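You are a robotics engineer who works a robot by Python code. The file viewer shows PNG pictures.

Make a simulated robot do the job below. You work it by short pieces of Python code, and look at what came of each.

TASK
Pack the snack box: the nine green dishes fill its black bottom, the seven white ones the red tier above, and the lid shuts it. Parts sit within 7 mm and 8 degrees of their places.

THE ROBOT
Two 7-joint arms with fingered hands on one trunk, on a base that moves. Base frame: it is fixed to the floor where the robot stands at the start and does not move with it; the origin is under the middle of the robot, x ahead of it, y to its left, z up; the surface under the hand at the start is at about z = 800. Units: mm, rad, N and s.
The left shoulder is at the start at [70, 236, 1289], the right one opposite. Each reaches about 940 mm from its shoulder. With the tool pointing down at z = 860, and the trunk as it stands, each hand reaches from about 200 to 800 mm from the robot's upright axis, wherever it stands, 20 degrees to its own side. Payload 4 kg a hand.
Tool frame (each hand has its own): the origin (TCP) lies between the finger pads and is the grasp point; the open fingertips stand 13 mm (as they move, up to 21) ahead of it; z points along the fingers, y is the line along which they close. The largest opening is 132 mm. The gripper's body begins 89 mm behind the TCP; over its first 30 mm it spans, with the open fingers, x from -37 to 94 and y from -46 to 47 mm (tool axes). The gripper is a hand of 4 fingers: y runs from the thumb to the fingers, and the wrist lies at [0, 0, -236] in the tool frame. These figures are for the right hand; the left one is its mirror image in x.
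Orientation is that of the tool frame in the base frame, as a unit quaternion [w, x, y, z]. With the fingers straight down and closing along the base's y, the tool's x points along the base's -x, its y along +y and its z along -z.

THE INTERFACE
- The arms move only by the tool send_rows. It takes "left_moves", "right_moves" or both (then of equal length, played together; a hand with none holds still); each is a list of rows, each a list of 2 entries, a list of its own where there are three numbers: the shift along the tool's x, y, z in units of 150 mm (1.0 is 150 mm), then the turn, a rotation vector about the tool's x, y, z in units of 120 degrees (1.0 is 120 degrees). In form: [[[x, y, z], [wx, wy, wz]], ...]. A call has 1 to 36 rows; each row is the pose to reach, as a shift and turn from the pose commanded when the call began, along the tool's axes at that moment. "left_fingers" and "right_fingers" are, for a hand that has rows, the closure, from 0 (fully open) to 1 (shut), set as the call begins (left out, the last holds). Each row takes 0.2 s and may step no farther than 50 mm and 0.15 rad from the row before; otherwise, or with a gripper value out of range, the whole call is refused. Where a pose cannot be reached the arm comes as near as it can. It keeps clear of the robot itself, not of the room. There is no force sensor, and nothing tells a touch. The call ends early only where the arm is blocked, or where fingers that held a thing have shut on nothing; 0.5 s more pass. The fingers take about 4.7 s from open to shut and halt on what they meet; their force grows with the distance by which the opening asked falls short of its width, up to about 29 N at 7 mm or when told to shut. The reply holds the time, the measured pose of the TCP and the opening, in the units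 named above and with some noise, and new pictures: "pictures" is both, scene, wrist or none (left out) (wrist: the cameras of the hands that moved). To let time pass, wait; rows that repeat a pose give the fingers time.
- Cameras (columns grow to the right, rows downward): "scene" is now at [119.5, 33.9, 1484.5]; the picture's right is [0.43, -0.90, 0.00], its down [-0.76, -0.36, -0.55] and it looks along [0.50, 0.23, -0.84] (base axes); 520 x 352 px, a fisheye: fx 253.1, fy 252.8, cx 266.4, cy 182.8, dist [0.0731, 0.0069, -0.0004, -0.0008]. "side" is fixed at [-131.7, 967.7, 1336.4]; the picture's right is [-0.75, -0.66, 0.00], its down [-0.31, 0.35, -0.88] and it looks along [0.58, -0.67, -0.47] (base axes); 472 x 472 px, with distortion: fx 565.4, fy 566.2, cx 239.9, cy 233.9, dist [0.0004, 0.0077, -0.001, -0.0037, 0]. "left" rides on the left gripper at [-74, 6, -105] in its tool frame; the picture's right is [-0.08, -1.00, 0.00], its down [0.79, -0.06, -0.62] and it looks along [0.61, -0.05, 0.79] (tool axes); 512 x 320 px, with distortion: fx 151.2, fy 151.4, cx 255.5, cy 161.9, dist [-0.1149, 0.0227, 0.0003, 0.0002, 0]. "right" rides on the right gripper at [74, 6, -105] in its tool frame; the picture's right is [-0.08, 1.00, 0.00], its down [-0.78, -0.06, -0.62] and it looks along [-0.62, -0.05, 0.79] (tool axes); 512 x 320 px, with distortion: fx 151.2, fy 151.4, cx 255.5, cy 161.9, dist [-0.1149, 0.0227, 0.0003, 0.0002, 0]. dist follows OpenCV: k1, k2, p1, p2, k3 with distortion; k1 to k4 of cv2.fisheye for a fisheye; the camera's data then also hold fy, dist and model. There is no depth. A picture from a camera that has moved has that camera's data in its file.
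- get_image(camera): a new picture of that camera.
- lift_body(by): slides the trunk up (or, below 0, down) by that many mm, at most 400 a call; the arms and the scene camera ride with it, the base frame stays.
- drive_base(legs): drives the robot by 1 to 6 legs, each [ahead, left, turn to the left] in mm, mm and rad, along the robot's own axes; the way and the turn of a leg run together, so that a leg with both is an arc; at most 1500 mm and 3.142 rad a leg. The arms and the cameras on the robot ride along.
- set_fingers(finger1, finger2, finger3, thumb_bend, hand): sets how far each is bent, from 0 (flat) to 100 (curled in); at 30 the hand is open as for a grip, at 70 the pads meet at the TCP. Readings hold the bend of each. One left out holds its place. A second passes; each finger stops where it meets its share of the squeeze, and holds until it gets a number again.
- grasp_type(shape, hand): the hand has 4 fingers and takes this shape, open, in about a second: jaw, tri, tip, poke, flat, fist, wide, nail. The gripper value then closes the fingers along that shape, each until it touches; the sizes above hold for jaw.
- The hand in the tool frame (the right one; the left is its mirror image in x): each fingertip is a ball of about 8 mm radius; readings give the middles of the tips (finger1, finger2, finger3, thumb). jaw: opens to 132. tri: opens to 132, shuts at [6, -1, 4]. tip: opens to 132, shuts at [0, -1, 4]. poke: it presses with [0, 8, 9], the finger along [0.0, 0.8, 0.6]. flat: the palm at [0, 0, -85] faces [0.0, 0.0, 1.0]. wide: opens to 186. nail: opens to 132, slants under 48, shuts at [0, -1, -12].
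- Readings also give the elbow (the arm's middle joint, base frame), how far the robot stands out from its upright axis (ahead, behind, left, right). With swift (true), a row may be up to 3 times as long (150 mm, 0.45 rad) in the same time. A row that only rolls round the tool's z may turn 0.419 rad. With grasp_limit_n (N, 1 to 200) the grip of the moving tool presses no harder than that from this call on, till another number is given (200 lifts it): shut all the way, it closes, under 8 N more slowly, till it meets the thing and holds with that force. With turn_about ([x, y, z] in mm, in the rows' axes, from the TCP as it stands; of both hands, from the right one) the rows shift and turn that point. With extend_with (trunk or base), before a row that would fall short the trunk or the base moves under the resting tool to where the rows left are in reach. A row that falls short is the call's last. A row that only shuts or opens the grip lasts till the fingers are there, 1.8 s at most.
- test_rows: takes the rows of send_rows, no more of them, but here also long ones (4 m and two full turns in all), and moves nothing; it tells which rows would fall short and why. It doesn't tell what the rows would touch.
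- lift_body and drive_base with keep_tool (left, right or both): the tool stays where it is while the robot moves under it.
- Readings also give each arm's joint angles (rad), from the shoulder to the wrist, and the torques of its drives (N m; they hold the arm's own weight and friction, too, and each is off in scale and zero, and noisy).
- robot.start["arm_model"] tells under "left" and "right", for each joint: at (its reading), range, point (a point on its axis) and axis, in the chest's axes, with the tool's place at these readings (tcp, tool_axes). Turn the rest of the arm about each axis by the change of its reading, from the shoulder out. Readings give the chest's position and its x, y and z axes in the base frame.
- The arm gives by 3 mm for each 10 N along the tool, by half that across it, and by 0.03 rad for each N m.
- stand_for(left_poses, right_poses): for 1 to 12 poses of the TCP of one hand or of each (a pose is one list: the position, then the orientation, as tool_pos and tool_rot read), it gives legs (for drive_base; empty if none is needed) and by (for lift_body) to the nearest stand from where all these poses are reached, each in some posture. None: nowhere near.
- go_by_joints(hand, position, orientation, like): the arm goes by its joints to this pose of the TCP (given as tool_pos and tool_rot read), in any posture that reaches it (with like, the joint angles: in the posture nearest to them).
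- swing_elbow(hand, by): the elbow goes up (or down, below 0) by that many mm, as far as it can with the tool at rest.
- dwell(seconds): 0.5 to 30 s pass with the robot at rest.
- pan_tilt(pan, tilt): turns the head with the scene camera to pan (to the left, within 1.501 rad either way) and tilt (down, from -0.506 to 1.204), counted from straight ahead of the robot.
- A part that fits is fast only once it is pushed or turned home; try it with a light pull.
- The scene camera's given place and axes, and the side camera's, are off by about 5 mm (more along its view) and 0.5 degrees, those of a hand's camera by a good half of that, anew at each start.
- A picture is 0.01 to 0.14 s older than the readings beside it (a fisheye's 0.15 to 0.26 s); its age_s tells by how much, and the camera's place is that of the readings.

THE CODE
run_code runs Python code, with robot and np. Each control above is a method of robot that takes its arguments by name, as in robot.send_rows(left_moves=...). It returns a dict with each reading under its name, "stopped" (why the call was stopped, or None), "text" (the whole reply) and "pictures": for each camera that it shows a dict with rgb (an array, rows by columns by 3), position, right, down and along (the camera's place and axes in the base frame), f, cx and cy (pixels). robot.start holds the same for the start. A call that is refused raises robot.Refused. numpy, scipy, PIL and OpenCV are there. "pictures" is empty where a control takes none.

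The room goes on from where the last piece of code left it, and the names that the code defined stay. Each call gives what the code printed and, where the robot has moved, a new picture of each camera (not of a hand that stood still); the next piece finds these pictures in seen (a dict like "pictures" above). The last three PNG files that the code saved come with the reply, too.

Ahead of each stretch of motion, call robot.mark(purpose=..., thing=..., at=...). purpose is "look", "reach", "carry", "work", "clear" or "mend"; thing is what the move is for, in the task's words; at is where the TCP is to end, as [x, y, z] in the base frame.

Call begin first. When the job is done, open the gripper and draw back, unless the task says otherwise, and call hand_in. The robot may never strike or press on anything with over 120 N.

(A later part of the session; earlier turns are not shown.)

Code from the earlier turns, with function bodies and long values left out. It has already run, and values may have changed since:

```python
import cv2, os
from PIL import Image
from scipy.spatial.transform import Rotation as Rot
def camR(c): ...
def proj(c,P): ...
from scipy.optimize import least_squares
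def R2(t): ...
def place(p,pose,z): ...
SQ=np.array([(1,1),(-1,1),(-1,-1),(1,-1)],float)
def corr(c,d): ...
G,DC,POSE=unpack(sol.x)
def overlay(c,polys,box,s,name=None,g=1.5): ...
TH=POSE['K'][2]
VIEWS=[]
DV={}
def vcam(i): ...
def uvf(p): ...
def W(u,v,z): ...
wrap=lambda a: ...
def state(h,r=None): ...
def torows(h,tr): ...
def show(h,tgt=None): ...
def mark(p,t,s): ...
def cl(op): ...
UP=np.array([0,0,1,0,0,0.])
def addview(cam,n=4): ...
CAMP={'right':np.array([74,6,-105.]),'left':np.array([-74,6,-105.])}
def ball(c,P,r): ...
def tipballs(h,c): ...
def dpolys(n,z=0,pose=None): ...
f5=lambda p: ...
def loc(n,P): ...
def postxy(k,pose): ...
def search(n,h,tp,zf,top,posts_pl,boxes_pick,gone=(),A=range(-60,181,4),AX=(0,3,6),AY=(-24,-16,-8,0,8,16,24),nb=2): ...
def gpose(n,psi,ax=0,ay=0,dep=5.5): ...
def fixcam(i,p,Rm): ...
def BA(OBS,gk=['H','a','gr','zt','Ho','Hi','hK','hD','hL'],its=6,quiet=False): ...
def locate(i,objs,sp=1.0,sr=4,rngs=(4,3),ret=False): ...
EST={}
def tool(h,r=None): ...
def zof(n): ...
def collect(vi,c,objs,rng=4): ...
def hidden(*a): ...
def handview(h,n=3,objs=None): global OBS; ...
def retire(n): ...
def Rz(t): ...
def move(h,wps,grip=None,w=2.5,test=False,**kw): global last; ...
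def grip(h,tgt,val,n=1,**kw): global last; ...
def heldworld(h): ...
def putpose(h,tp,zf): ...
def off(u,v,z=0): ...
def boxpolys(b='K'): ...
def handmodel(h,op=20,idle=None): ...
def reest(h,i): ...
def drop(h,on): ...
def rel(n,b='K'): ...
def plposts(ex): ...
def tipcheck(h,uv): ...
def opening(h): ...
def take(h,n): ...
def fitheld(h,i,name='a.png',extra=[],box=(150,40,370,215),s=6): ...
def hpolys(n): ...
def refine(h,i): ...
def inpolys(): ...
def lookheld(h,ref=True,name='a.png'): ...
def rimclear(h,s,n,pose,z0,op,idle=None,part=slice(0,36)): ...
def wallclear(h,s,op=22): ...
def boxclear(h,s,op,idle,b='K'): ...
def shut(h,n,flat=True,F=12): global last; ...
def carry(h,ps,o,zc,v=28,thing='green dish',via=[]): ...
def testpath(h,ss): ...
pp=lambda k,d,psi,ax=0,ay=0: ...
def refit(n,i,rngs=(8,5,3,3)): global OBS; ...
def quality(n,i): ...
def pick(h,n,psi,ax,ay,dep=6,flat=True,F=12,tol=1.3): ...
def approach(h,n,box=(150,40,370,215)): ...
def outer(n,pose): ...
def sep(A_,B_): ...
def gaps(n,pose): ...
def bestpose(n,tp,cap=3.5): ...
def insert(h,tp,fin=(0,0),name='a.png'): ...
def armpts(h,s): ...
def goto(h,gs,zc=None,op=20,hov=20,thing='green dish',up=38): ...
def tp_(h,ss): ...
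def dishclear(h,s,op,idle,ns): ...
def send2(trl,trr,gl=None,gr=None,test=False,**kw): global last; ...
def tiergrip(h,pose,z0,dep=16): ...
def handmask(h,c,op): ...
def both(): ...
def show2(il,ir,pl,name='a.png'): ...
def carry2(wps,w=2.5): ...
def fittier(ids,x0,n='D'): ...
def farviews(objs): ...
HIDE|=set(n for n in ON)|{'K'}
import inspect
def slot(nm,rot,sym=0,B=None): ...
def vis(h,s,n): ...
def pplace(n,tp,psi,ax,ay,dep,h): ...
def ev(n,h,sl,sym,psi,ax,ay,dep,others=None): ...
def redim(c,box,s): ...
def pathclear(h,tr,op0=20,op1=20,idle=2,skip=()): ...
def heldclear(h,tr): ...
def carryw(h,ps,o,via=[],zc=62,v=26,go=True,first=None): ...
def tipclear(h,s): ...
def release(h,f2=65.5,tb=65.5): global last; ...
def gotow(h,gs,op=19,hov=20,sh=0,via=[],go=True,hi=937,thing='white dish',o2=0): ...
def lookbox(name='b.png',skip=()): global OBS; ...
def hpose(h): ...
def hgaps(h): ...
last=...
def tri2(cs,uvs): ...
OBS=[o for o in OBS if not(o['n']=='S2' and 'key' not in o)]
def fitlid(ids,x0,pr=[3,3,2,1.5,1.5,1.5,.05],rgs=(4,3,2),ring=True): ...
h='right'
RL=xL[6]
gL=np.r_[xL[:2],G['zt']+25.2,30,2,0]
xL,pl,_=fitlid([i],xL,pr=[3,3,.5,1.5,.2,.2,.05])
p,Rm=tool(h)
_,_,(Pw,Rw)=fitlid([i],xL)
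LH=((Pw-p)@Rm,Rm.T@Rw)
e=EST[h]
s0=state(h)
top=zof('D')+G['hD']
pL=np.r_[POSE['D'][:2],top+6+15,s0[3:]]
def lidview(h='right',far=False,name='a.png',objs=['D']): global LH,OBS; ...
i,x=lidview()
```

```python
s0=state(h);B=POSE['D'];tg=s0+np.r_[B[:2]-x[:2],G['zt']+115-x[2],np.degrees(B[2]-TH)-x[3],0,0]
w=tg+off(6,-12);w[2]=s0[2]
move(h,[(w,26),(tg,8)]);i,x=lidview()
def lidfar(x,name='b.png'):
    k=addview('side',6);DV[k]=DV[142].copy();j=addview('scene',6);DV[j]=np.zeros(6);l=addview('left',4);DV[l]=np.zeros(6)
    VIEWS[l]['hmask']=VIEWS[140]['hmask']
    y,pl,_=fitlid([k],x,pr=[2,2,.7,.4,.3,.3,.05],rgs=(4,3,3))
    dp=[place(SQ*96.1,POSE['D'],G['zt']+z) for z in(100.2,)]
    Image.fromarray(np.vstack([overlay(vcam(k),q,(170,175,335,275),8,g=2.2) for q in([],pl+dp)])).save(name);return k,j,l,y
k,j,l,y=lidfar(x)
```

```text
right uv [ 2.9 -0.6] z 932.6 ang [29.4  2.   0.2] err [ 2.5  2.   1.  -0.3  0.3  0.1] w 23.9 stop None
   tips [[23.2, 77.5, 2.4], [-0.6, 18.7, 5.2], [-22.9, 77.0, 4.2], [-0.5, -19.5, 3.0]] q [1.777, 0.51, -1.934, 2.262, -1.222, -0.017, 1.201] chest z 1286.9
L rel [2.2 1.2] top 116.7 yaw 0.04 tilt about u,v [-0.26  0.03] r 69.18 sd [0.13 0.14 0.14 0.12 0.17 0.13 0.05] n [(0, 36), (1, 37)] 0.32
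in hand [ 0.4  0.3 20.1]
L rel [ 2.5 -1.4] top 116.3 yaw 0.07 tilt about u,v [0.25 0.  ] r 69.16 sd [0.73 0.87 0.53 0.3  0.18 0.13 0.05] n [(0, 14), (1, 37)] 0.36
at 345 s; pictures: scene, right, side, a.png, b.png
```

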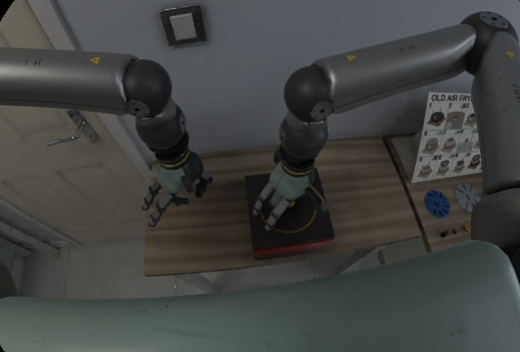

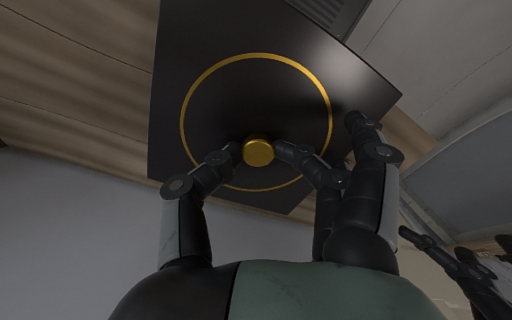

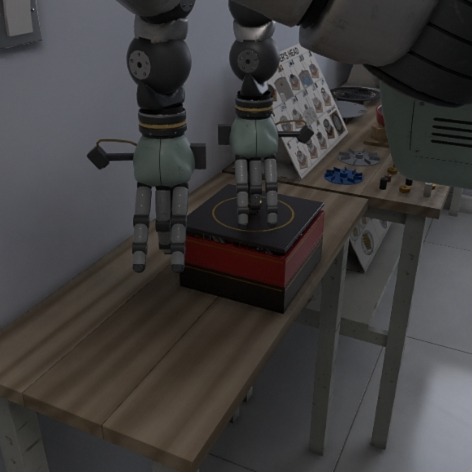

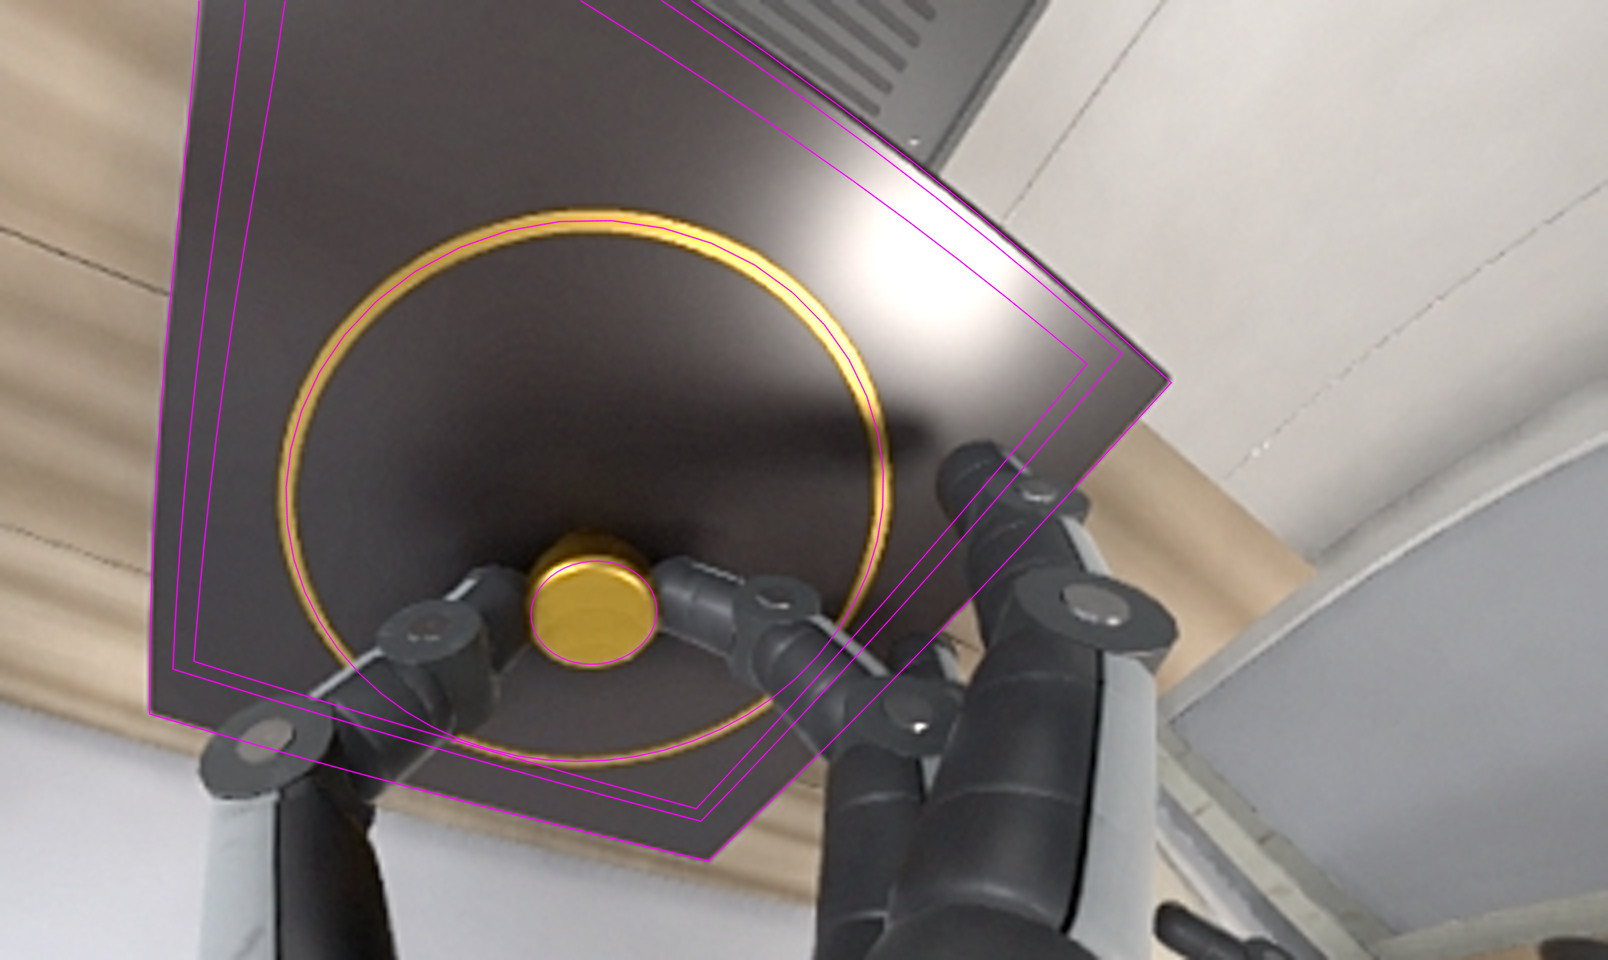

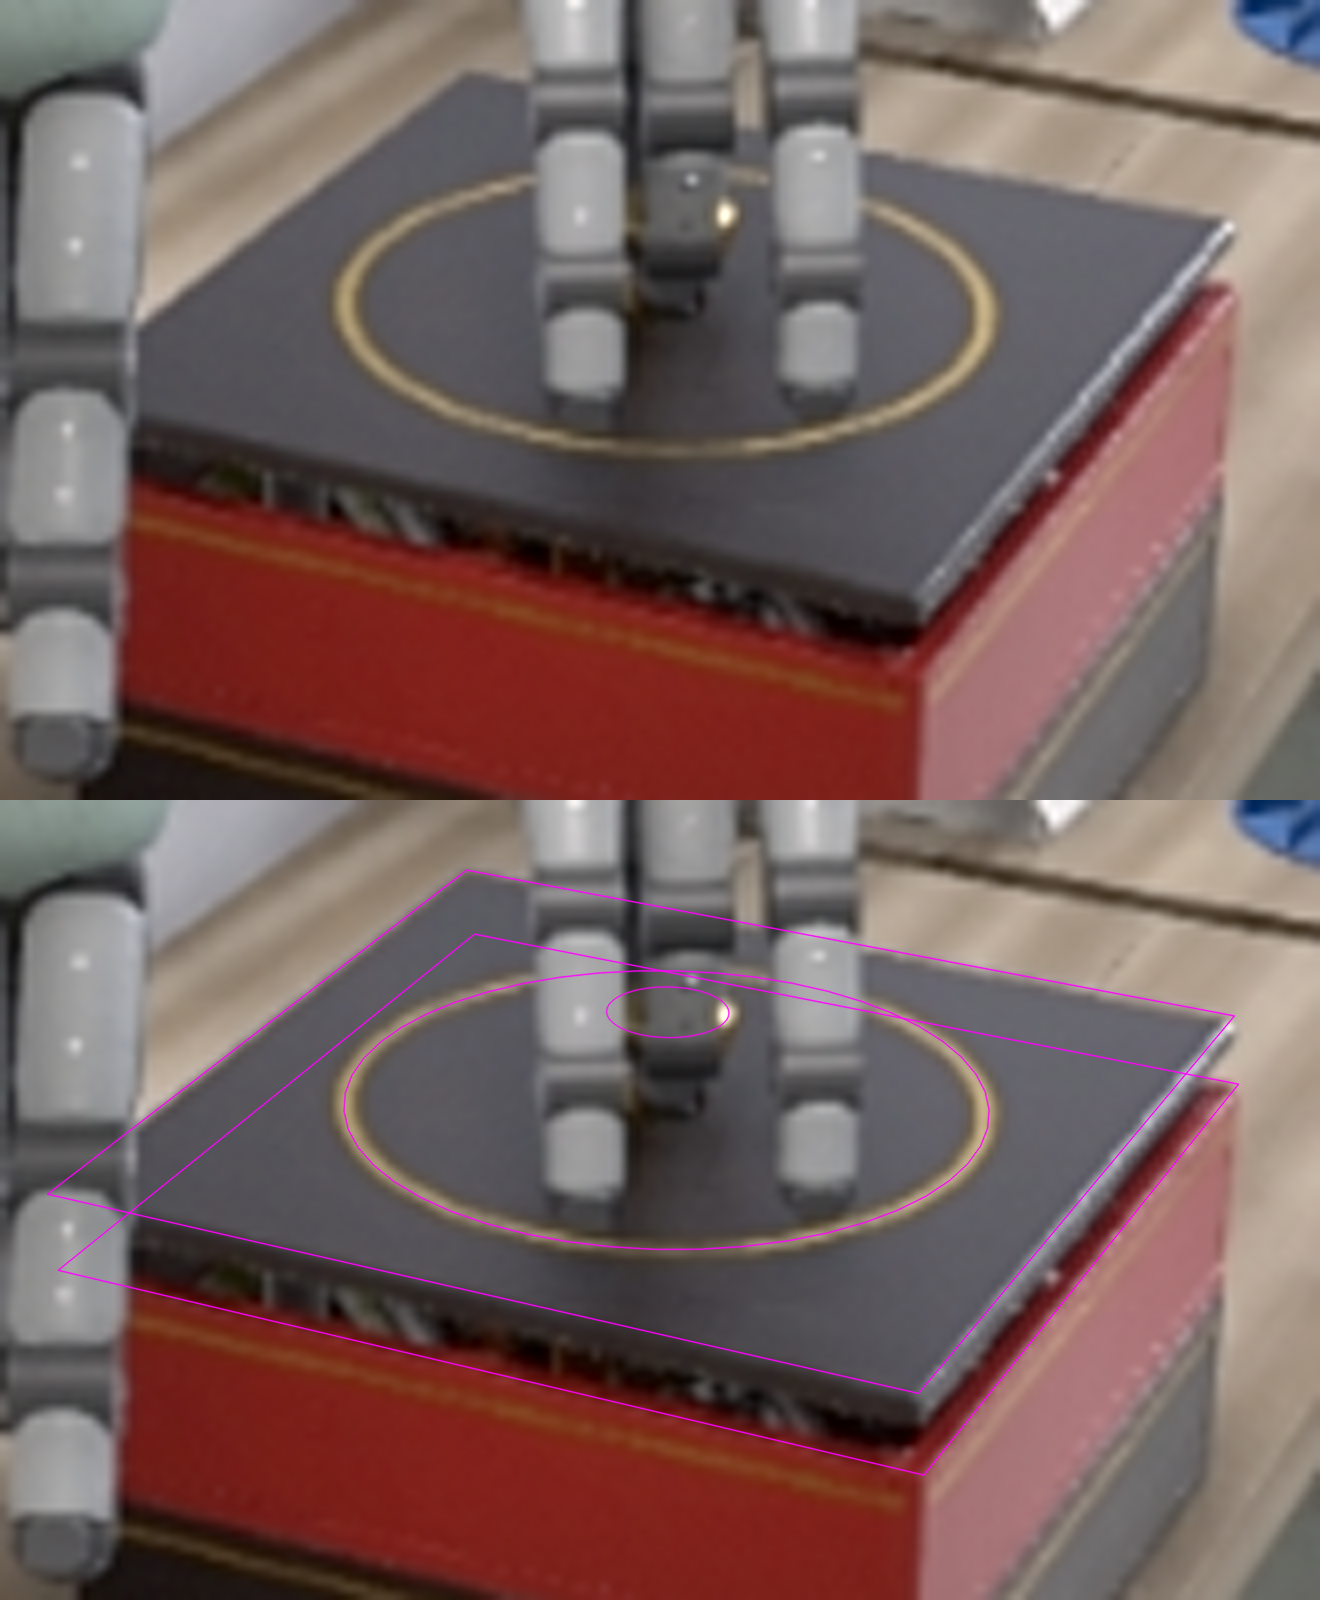

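```python
def hp(im,s=1.):
    g=np.log(im.astype(np.float32)@np.array([.5,.35,.15],np.float32)+8);return (cv2.GaussianBlur(g,(0,0),s*.8)-cv2.GaussianBlur(g,(0,0),s*3))[...,None]
def align(i,ref,P,sp=1.5,sr=1.5):
    c0=vcam(ref);X=(P-c0['position'])@camR(c0).T;P=P[X[:,2]>.5*np.linalg.norm(X,axis=1)];u=proj(c0,P);H_,W_=c0['rgb'].shape[:2]
    ok=(u[:,0]>6)&(u[:,1]>6)&(u[:,0]<W_-7)&(u[:,1]<H_-7);P,u=P[ok],u[ok]
    if 'hmask' in c0: ok=~cv2.dilate(c0['hmask'].astype(np.uint8),np.ones((13,13)))[u[:,1].astype(int),u[:,0].astype(int)].astype(bool);P,u=P[ok],u[ok]
    from scipy.ndimage import map_coordinates as mc
    a=mc(hp(c0['rgb'])[...,0],u.T[::-1],order=1);b=hp(VIEWS[i]['rgb'])[...,0].astype(float)
    def f(x):
        r=(mc(b,proj(corr(VIEWS[i],x),P).T[::-1],order=1)-a)/.02;return np.r_[np.sign(r)*np.sqrt(np.log1p(r**2))*.6,x[:3]/sp,(x[3:]-DV[ref][3:])/sr]
    so=least_squares(f,np.r_[0,0,0,DV[ref][3:]],diff_step=None);DV[i]=so.x;print('align',VIEWS[i]['cam'],so.x.round(1),len(P),np.median(abs(so.fun)).round(2),np.sqrt(np.diag(np.linalg.inv(so.jac.T@so.jac))).round(2))
def grid(us,vs,zs): return np.array([W(u,v,G['zt']+z) for u in us for v in vs for z in zs])
align(l,140,np.vstack([grid(np.arange(-110,270,4),np.arange(110,440,4),[0]),grid(np.arange(-20,98,2),[94],np.arange(-2,96,1.5))]))
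align(j,141,np.vstack([grid(np.arange(-125,290,4),np.arange(-430,-200,5),[0]),grid([-96.5],np.arange(-100,98,3),np.arange(-2,95,3)),grid(np.arange(-125,0,3),np.arange(-200,450,5),[0])]))
for ids in([k,j],[k,l],[j,l],[k,j,l]): y,pl,_=fitlid(ids,np.r_[y[:2],x[2:]],pr=[3,3,2,.4,.3,.3,.05],rgs=(4,3,3))
Image.fromarray(np.hstack([overlay(vcam(j),pl+boxpolys('D')[1:],(235,160,345,270),7,g=2.2),overlay(vcam(l),pl+boxpolys('D')[1:],(270,95,450,249),5,g=2.2)])).save('a.png')
```

```text
align left [-2.1  3.1  1.  -1.6 -1.4  0.3] 7343 0.1 [0.39 0.27 0.19 1.   0.99 0.61]
align scene [ 5.3 -6.4  4.7 -7.2 -2.  -4.7] 12422 0.37 [0.55 0.42 0.33 0.6  0.68 0.29]
L rel [ 4.5 -4.6] top 114.4 yaw 0.18 tilt about u,v [ 0.26 -0.03] r 69.15 sd [0.23 0.17 0.2  0.16 0.15 0.13 0.05] n [(0, 14), (1, 37), (0, 38), (1, 24)] 0.51
L rel [ 4.4 -5.3] top 114.1 yaw 0.15 tilt about u,v [ 0.27 -0.16] r 69.17 sd [1.08 1.28 0.8  0.25 0.13 0.13 0.05] n [(0, 14), (1, 37), (0, 2), (1, 5)] 0.26
L rel [ 6.3 -4.4] top 113.4 yaw 0.33 tilt about u,v [-0.28 -0.03] r 69.18 sd [0.34 0.18 0.58 0.18 0.25 0.24 0.05] n [(0, 40), (1, 23), (0, 3), (1, 2)] 0.41
L rel [ 4.3 -4.6] top 114.4 yaw 0.17 tilt about u,v [ 0.32 -0.09] r 69.15 sd [0.21 0.17 0.18 0.15 0.12 0.12 0.05] n [(0, 14), (1, 37), (0, 38), (1, 24), (0, 4), (1, 5)] 0.44
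at 345 s; pictures: a.png
```

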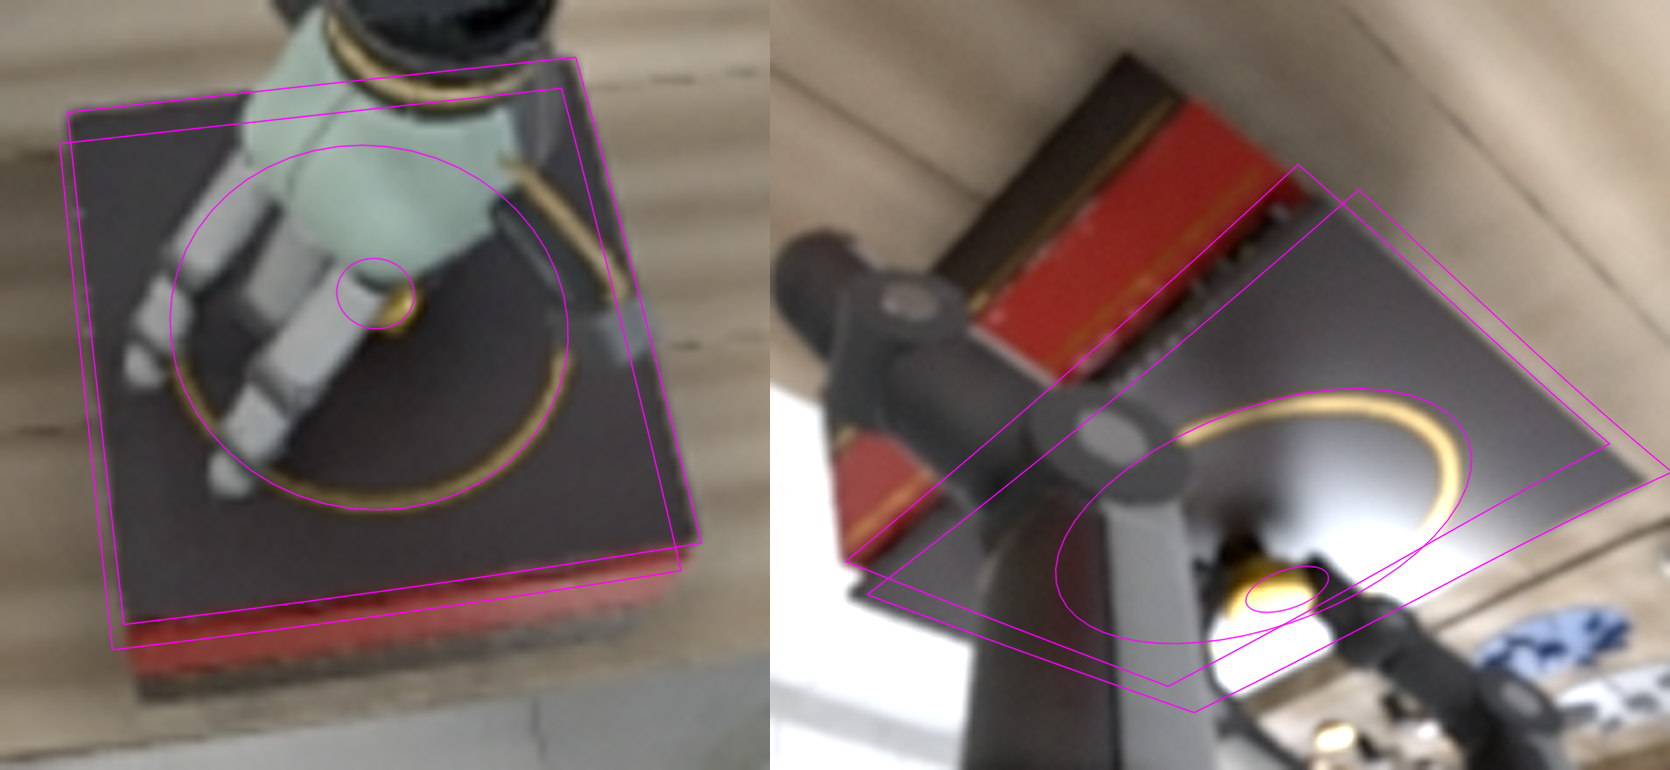

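```python
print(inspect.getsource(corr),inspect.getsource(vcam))
src=inspect.getsource(align).replace("corr(VIEWS[i],x)","corr(VIEWS[i],x+DC[VIEWS[i]['cam']])");exec(src)
PL_=np.vstack([grid(np.arange(-110,270,4),np.arange(110,440,4),[0]),grid(np.arange(-20,98,2),[94],np.arange(-2,96,1.5))])
PS_=np.vstack([grid(np.arange(-125,50,4),np.arange(-430,-200,5),[0]),grid([-96.5],np.arange(-100,98,3),np.arange(-2,95,3)),grid(np.arange(-125,0,3),np.arange(110,470,4),[0])])
align(l,140,PL_);align(j,141,PS_)
for ids in([k,j],[k,l],[j,l],[k,j,l]): y,pl,_=fitlid(ids,x,pr=[3,3,2,.4,.3,.3,.05],rgs=(4,3,3))
Image.fromarray(np.hstack([overlay(vcam(j),pl+boxpolys('D')[1:],(235,160,345,270),7,g=2.2),overlay(vcam(l),pl+boxpolys('D')[1:],(270,95,450,249),5,g=2.2)])).save('a.png')
```

```text
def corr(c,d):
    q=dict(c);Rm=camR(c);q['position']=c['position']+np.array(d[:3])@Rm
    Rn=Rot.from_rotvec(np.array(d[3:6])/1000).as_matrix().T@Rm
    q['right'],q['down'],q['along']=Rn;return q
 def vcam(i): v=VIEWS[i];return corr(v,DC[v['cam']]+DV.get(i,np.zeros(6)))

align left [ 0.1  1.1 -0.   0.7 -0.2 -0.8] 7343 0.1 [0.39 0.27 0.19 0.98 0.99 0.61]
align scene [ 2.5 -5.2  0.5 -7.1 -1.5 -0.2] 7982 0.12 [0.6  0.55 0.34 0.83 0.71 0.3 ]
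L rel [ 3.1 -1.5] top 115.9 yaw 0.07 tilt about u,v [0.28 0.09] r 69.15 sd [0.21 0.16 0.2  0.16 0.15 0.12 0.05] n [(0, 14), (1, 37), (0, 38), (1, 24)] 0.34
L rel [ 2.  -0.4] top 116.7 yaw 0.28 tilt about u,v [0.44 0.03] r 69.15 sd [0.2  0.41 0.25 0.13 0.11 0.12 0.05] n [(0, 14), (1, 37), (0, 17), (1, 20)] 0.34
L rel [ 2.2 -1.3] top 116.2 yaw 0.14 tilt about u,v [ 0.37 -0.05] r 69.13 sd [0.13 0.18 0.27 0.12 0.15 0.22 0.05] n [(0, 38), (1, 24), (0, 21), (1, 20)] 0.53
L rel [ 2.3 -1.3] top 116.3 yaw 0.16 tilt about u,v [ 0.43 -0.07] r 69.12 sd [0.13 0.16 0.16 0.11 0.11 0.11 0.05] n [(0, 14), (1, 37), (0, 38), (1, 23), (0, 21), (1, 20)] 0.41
at 345 s; pictures: a.png
```

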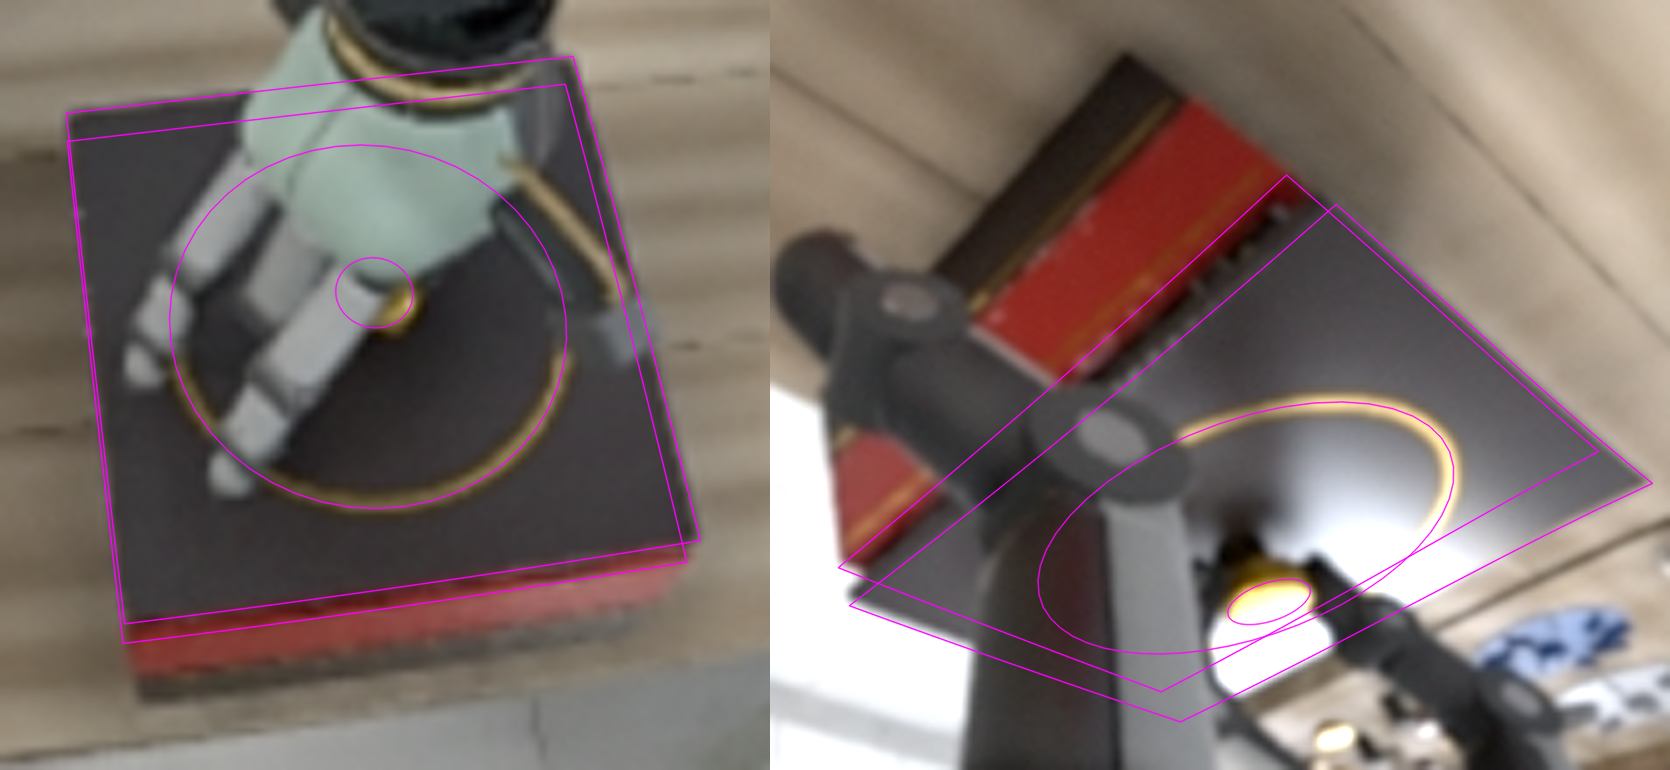

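```python
s0=state(h);c0=s0+off(-2.3,1.1)+np.r_[0,0,0,-.12,0,0]
move(h,[(c0-UP*4.5,2),(c0-UP*8,2),(c0-UP*11.5,2)],w=2);i,x=lidview()
k,j,l,y=lidfar(x);align(l,140,PL_);align(j,141,PS_);y,pl,_=fitlid([k,j,l],x,pr=[3,3,2,.4,.5,.5,.05],rgs=(4,3,3));print(last['right_joint torques'])
```

```text
right uv [-0.1 -0.6] z 923.5 ang [29.4  2.   0.2] err [ 0.1 -1.   1.5  0.1  0.   0. ] w 24.2 stop None
   tips [[23.2, 77.5, 2.4], [0.7, 19.2, 3.4], [-22.9, 77.0, 4.2], [-0.6, -19.5, 3.5]] q [1.754, 0.503, -1.944, 2.257, -1.215, -0.047, 1.201] chest z 1286.9
L rel [-0.6  1.4] top 107.2 yaw -0.04 tilt about u,v [0.44 0.15] r 69.18 sd [0.13 0.14 0.14 0.12 0.16 0.13 0.05] n [(0, 36), (1, 38)] 0.27
in hand [ 0.1  0.6 19.1]
L rel [ 0.1 -1.3] top 106.9 yaw 0.02 tilt about u,v [0.79 0.26] r 69.16 sd [0.71 0.85 0.52 0.29 0.17 0.13 0.05] n [(0, 13), (1, 37)] 0.31
align left [-0.3  1.2  0.1  0.8  0.4 -0.4] 7343 0.1 [0.38 0.27 0.18 0.97 0.97 0.58]
align scene [ 2.5 -5.5  0.5 -7.4 -1.7 -0.2] 7982 0.12 [0.62 0.57 0.35 0.85 0.73 0.3 ]
L rel [-0.  -0.5] top 107.1 yaw 0.13 tilt about u,v [0.96 0.34] r 69.12 sd [0.14 0.17 0.16 0.12 0.11 0.12 0.05] n [(0, 14), (1, 37), (0, 39), (1, 22), (0, 21), (1, 20)] 0.46
[14.98, -0.22, 6.3, 0.92, 0.55, 0.24, 0.2]
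at 347 s; pictures: scene, right, side, a.png, b.png
```

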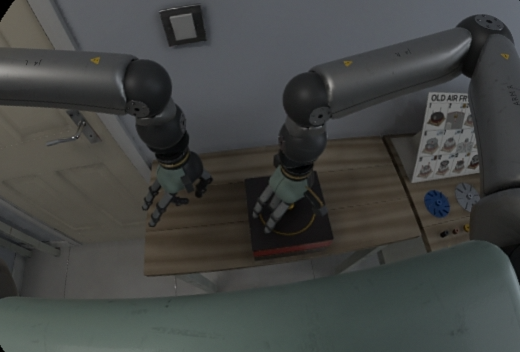

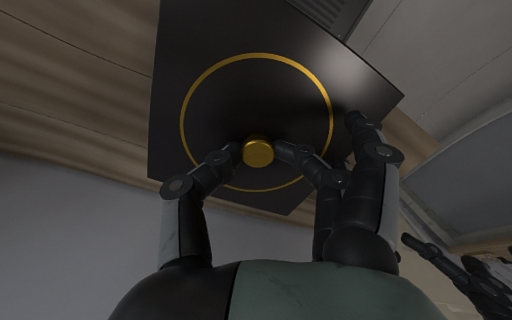

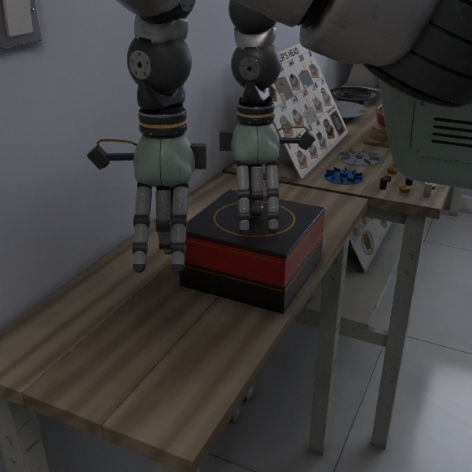

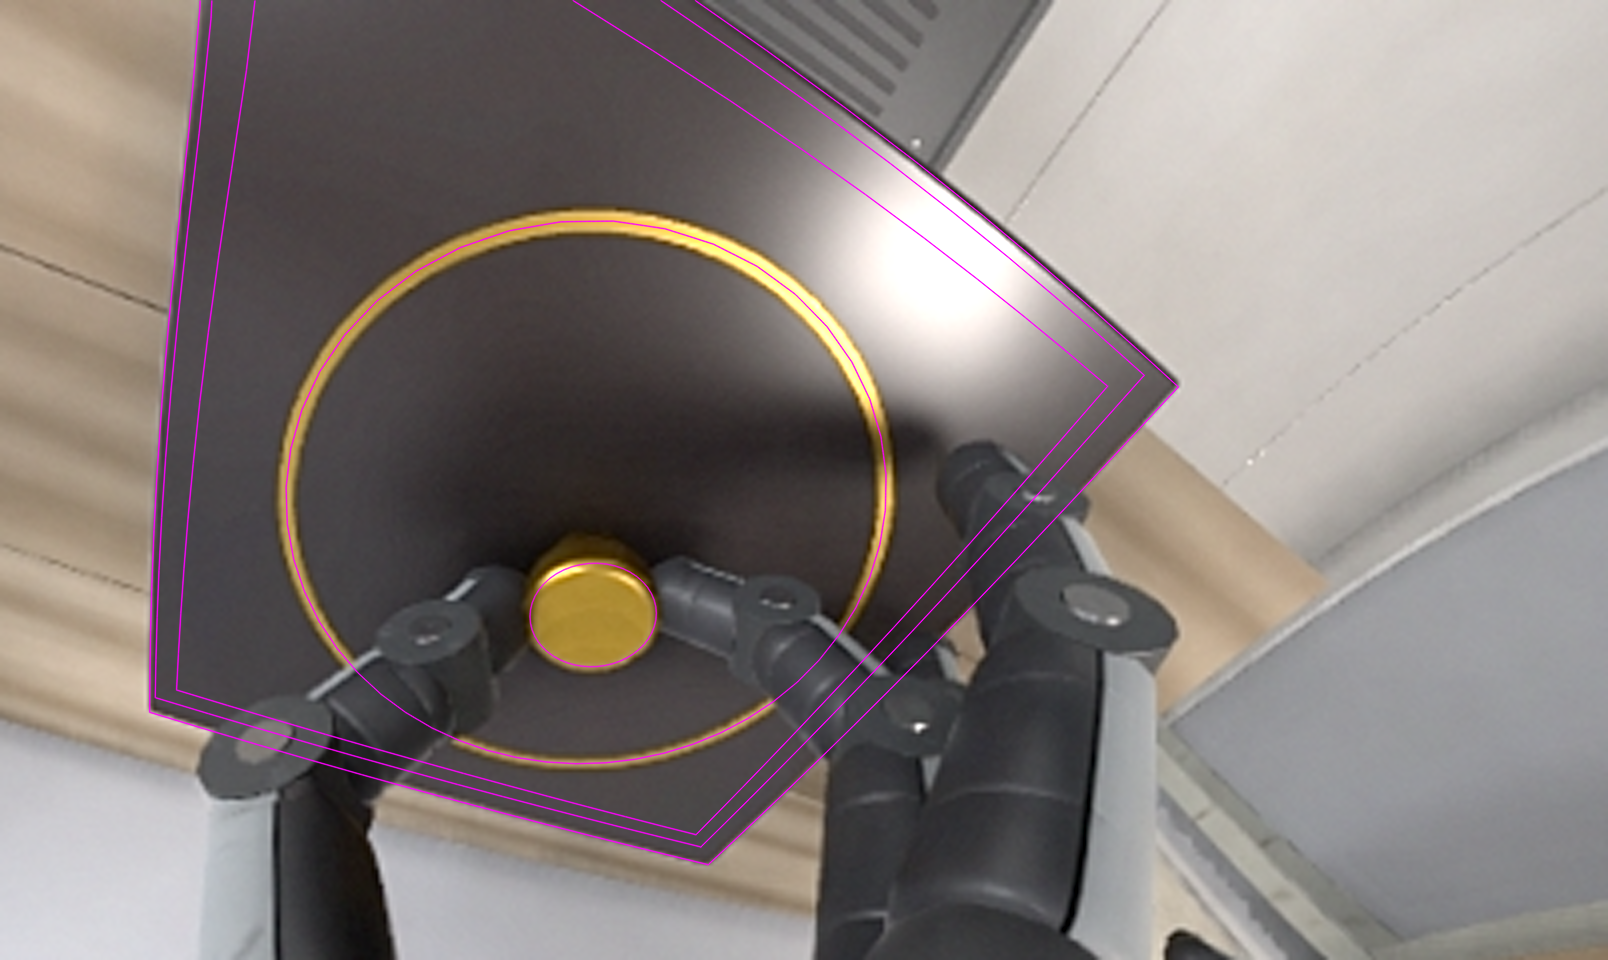

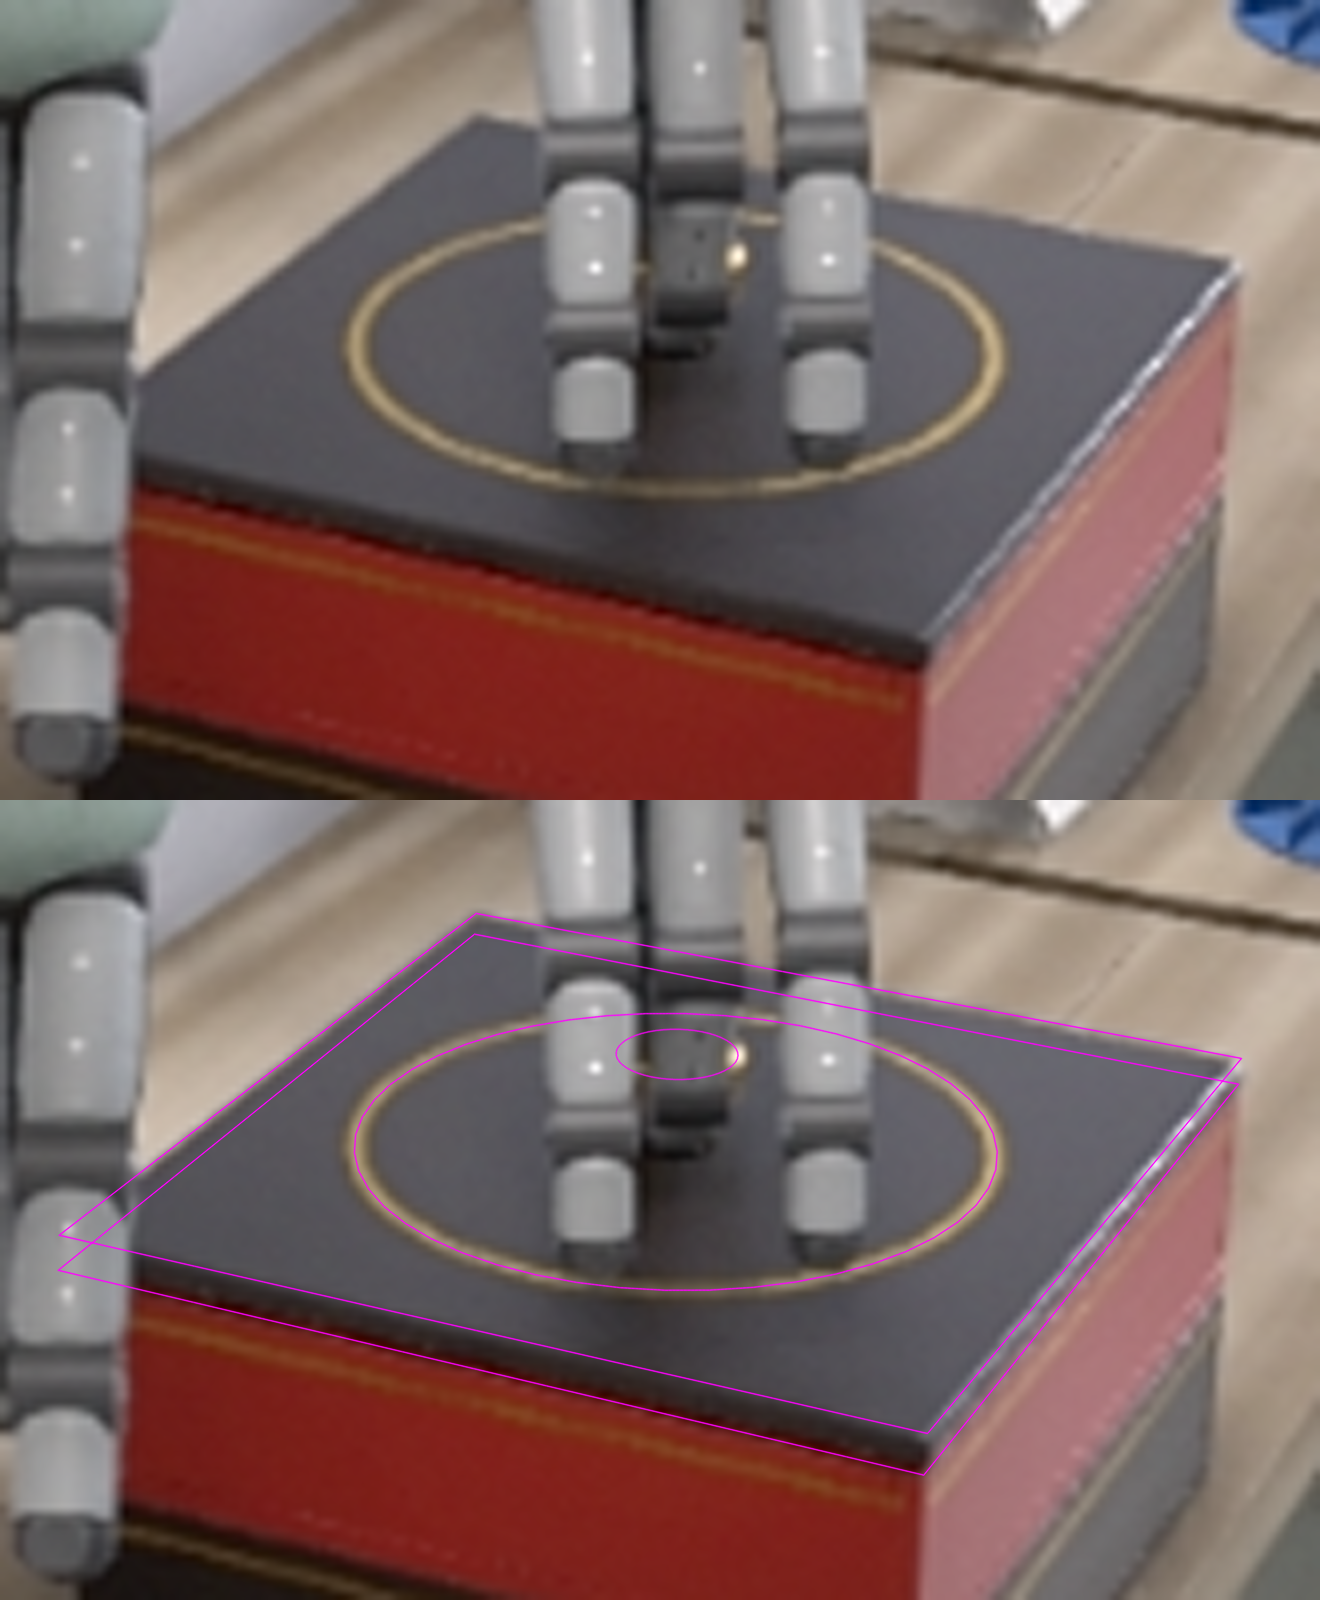

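```python
s0=state(h);mark('work','lid',s0+off(0,-1.6,-1.5))
move(h,[(s0+off(0,-.4,1),1),(s0+off(0,-1.6,.8),.7),(s0+off(0,-1.6,-1.5),1.2)],w=1.5);i,x=lidview()
k,j,l,y=lidfar(x);align(l,140,PL_);align(j,141,PS_);y,pl,_=fitlid([k,j,l],x,pr=[3,3,2,.4,.5,.5,.05],rgs=(4,3,3));print(last['right_joint torques'])
Image.fromarray(np.hstack([overlay(vcam(q),[],(270,95,450,249),4,g=2.2) for q in(l-4,l)])).save('a.png')
```

```text
right uv [ 0.5 -1.4] z 921.8 ang [29.4  1.8  0.4] err [ 0.7  1.3  0.3  0.  -0.2  0.2] w 24.2 stop None
   tips [[23.2, 77.5, 2.4], [0.7, 19.2, 3.4], [-22.9, 77.0, 4.2], [0.6, -19.5, 3.2]] q [1.752, 0.504, -1.946, 2.258, -1.215, -0.052, 1.201] chest z 1287.0
L rel [-0.1  0.6] top 106.2 yaw -0.03 tilt about u,v [-0.3   0.16] r 69.18 sd [0.13 0.14 0.14 0.12 0.16 0.12 0.05] n [(0, 36), (1, 38)] 0.26
in hand [ 0.4  0.5 19.4]
L rel [ 0.2 -2.1] top 105.8 yaw -0.02 tilt about u,v [0.14 0.31] r 69.16 sd [0.71 0.84 0.52 0.27 0.17 0.13 0.05] n [(0, 14), (1, 38)] 0.35
align left [-0.3  1.2 -0.1  1.   0.3 -0.6] 7343 0.09 [0.39 0.27 0.18 0.99 0.98 0.59]
align scene [ 2.5 -5.5  0.7 -7.4 -1.6 -0.3] 7982 0.12 [0.64 0.58 0.35 0.86 0.74 0.31]
L rel [ 0.1 -1.5] top 105.9 yaw 0.03 tilt about u,v [0.42 0.36] r 69.12 sd [0.14 0.16 0.16 0.12 0.11 0.12 0.05] n [(0, 14), (1, 38), (0, 39), (1, 25), (0, 21), (1, 20)] 0.42
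[14.96, 0.0, 6.2, 0.95, 0.2, 0.46, 0.25]
at 348 s; pictures: scene, side, b.png, a.png
```

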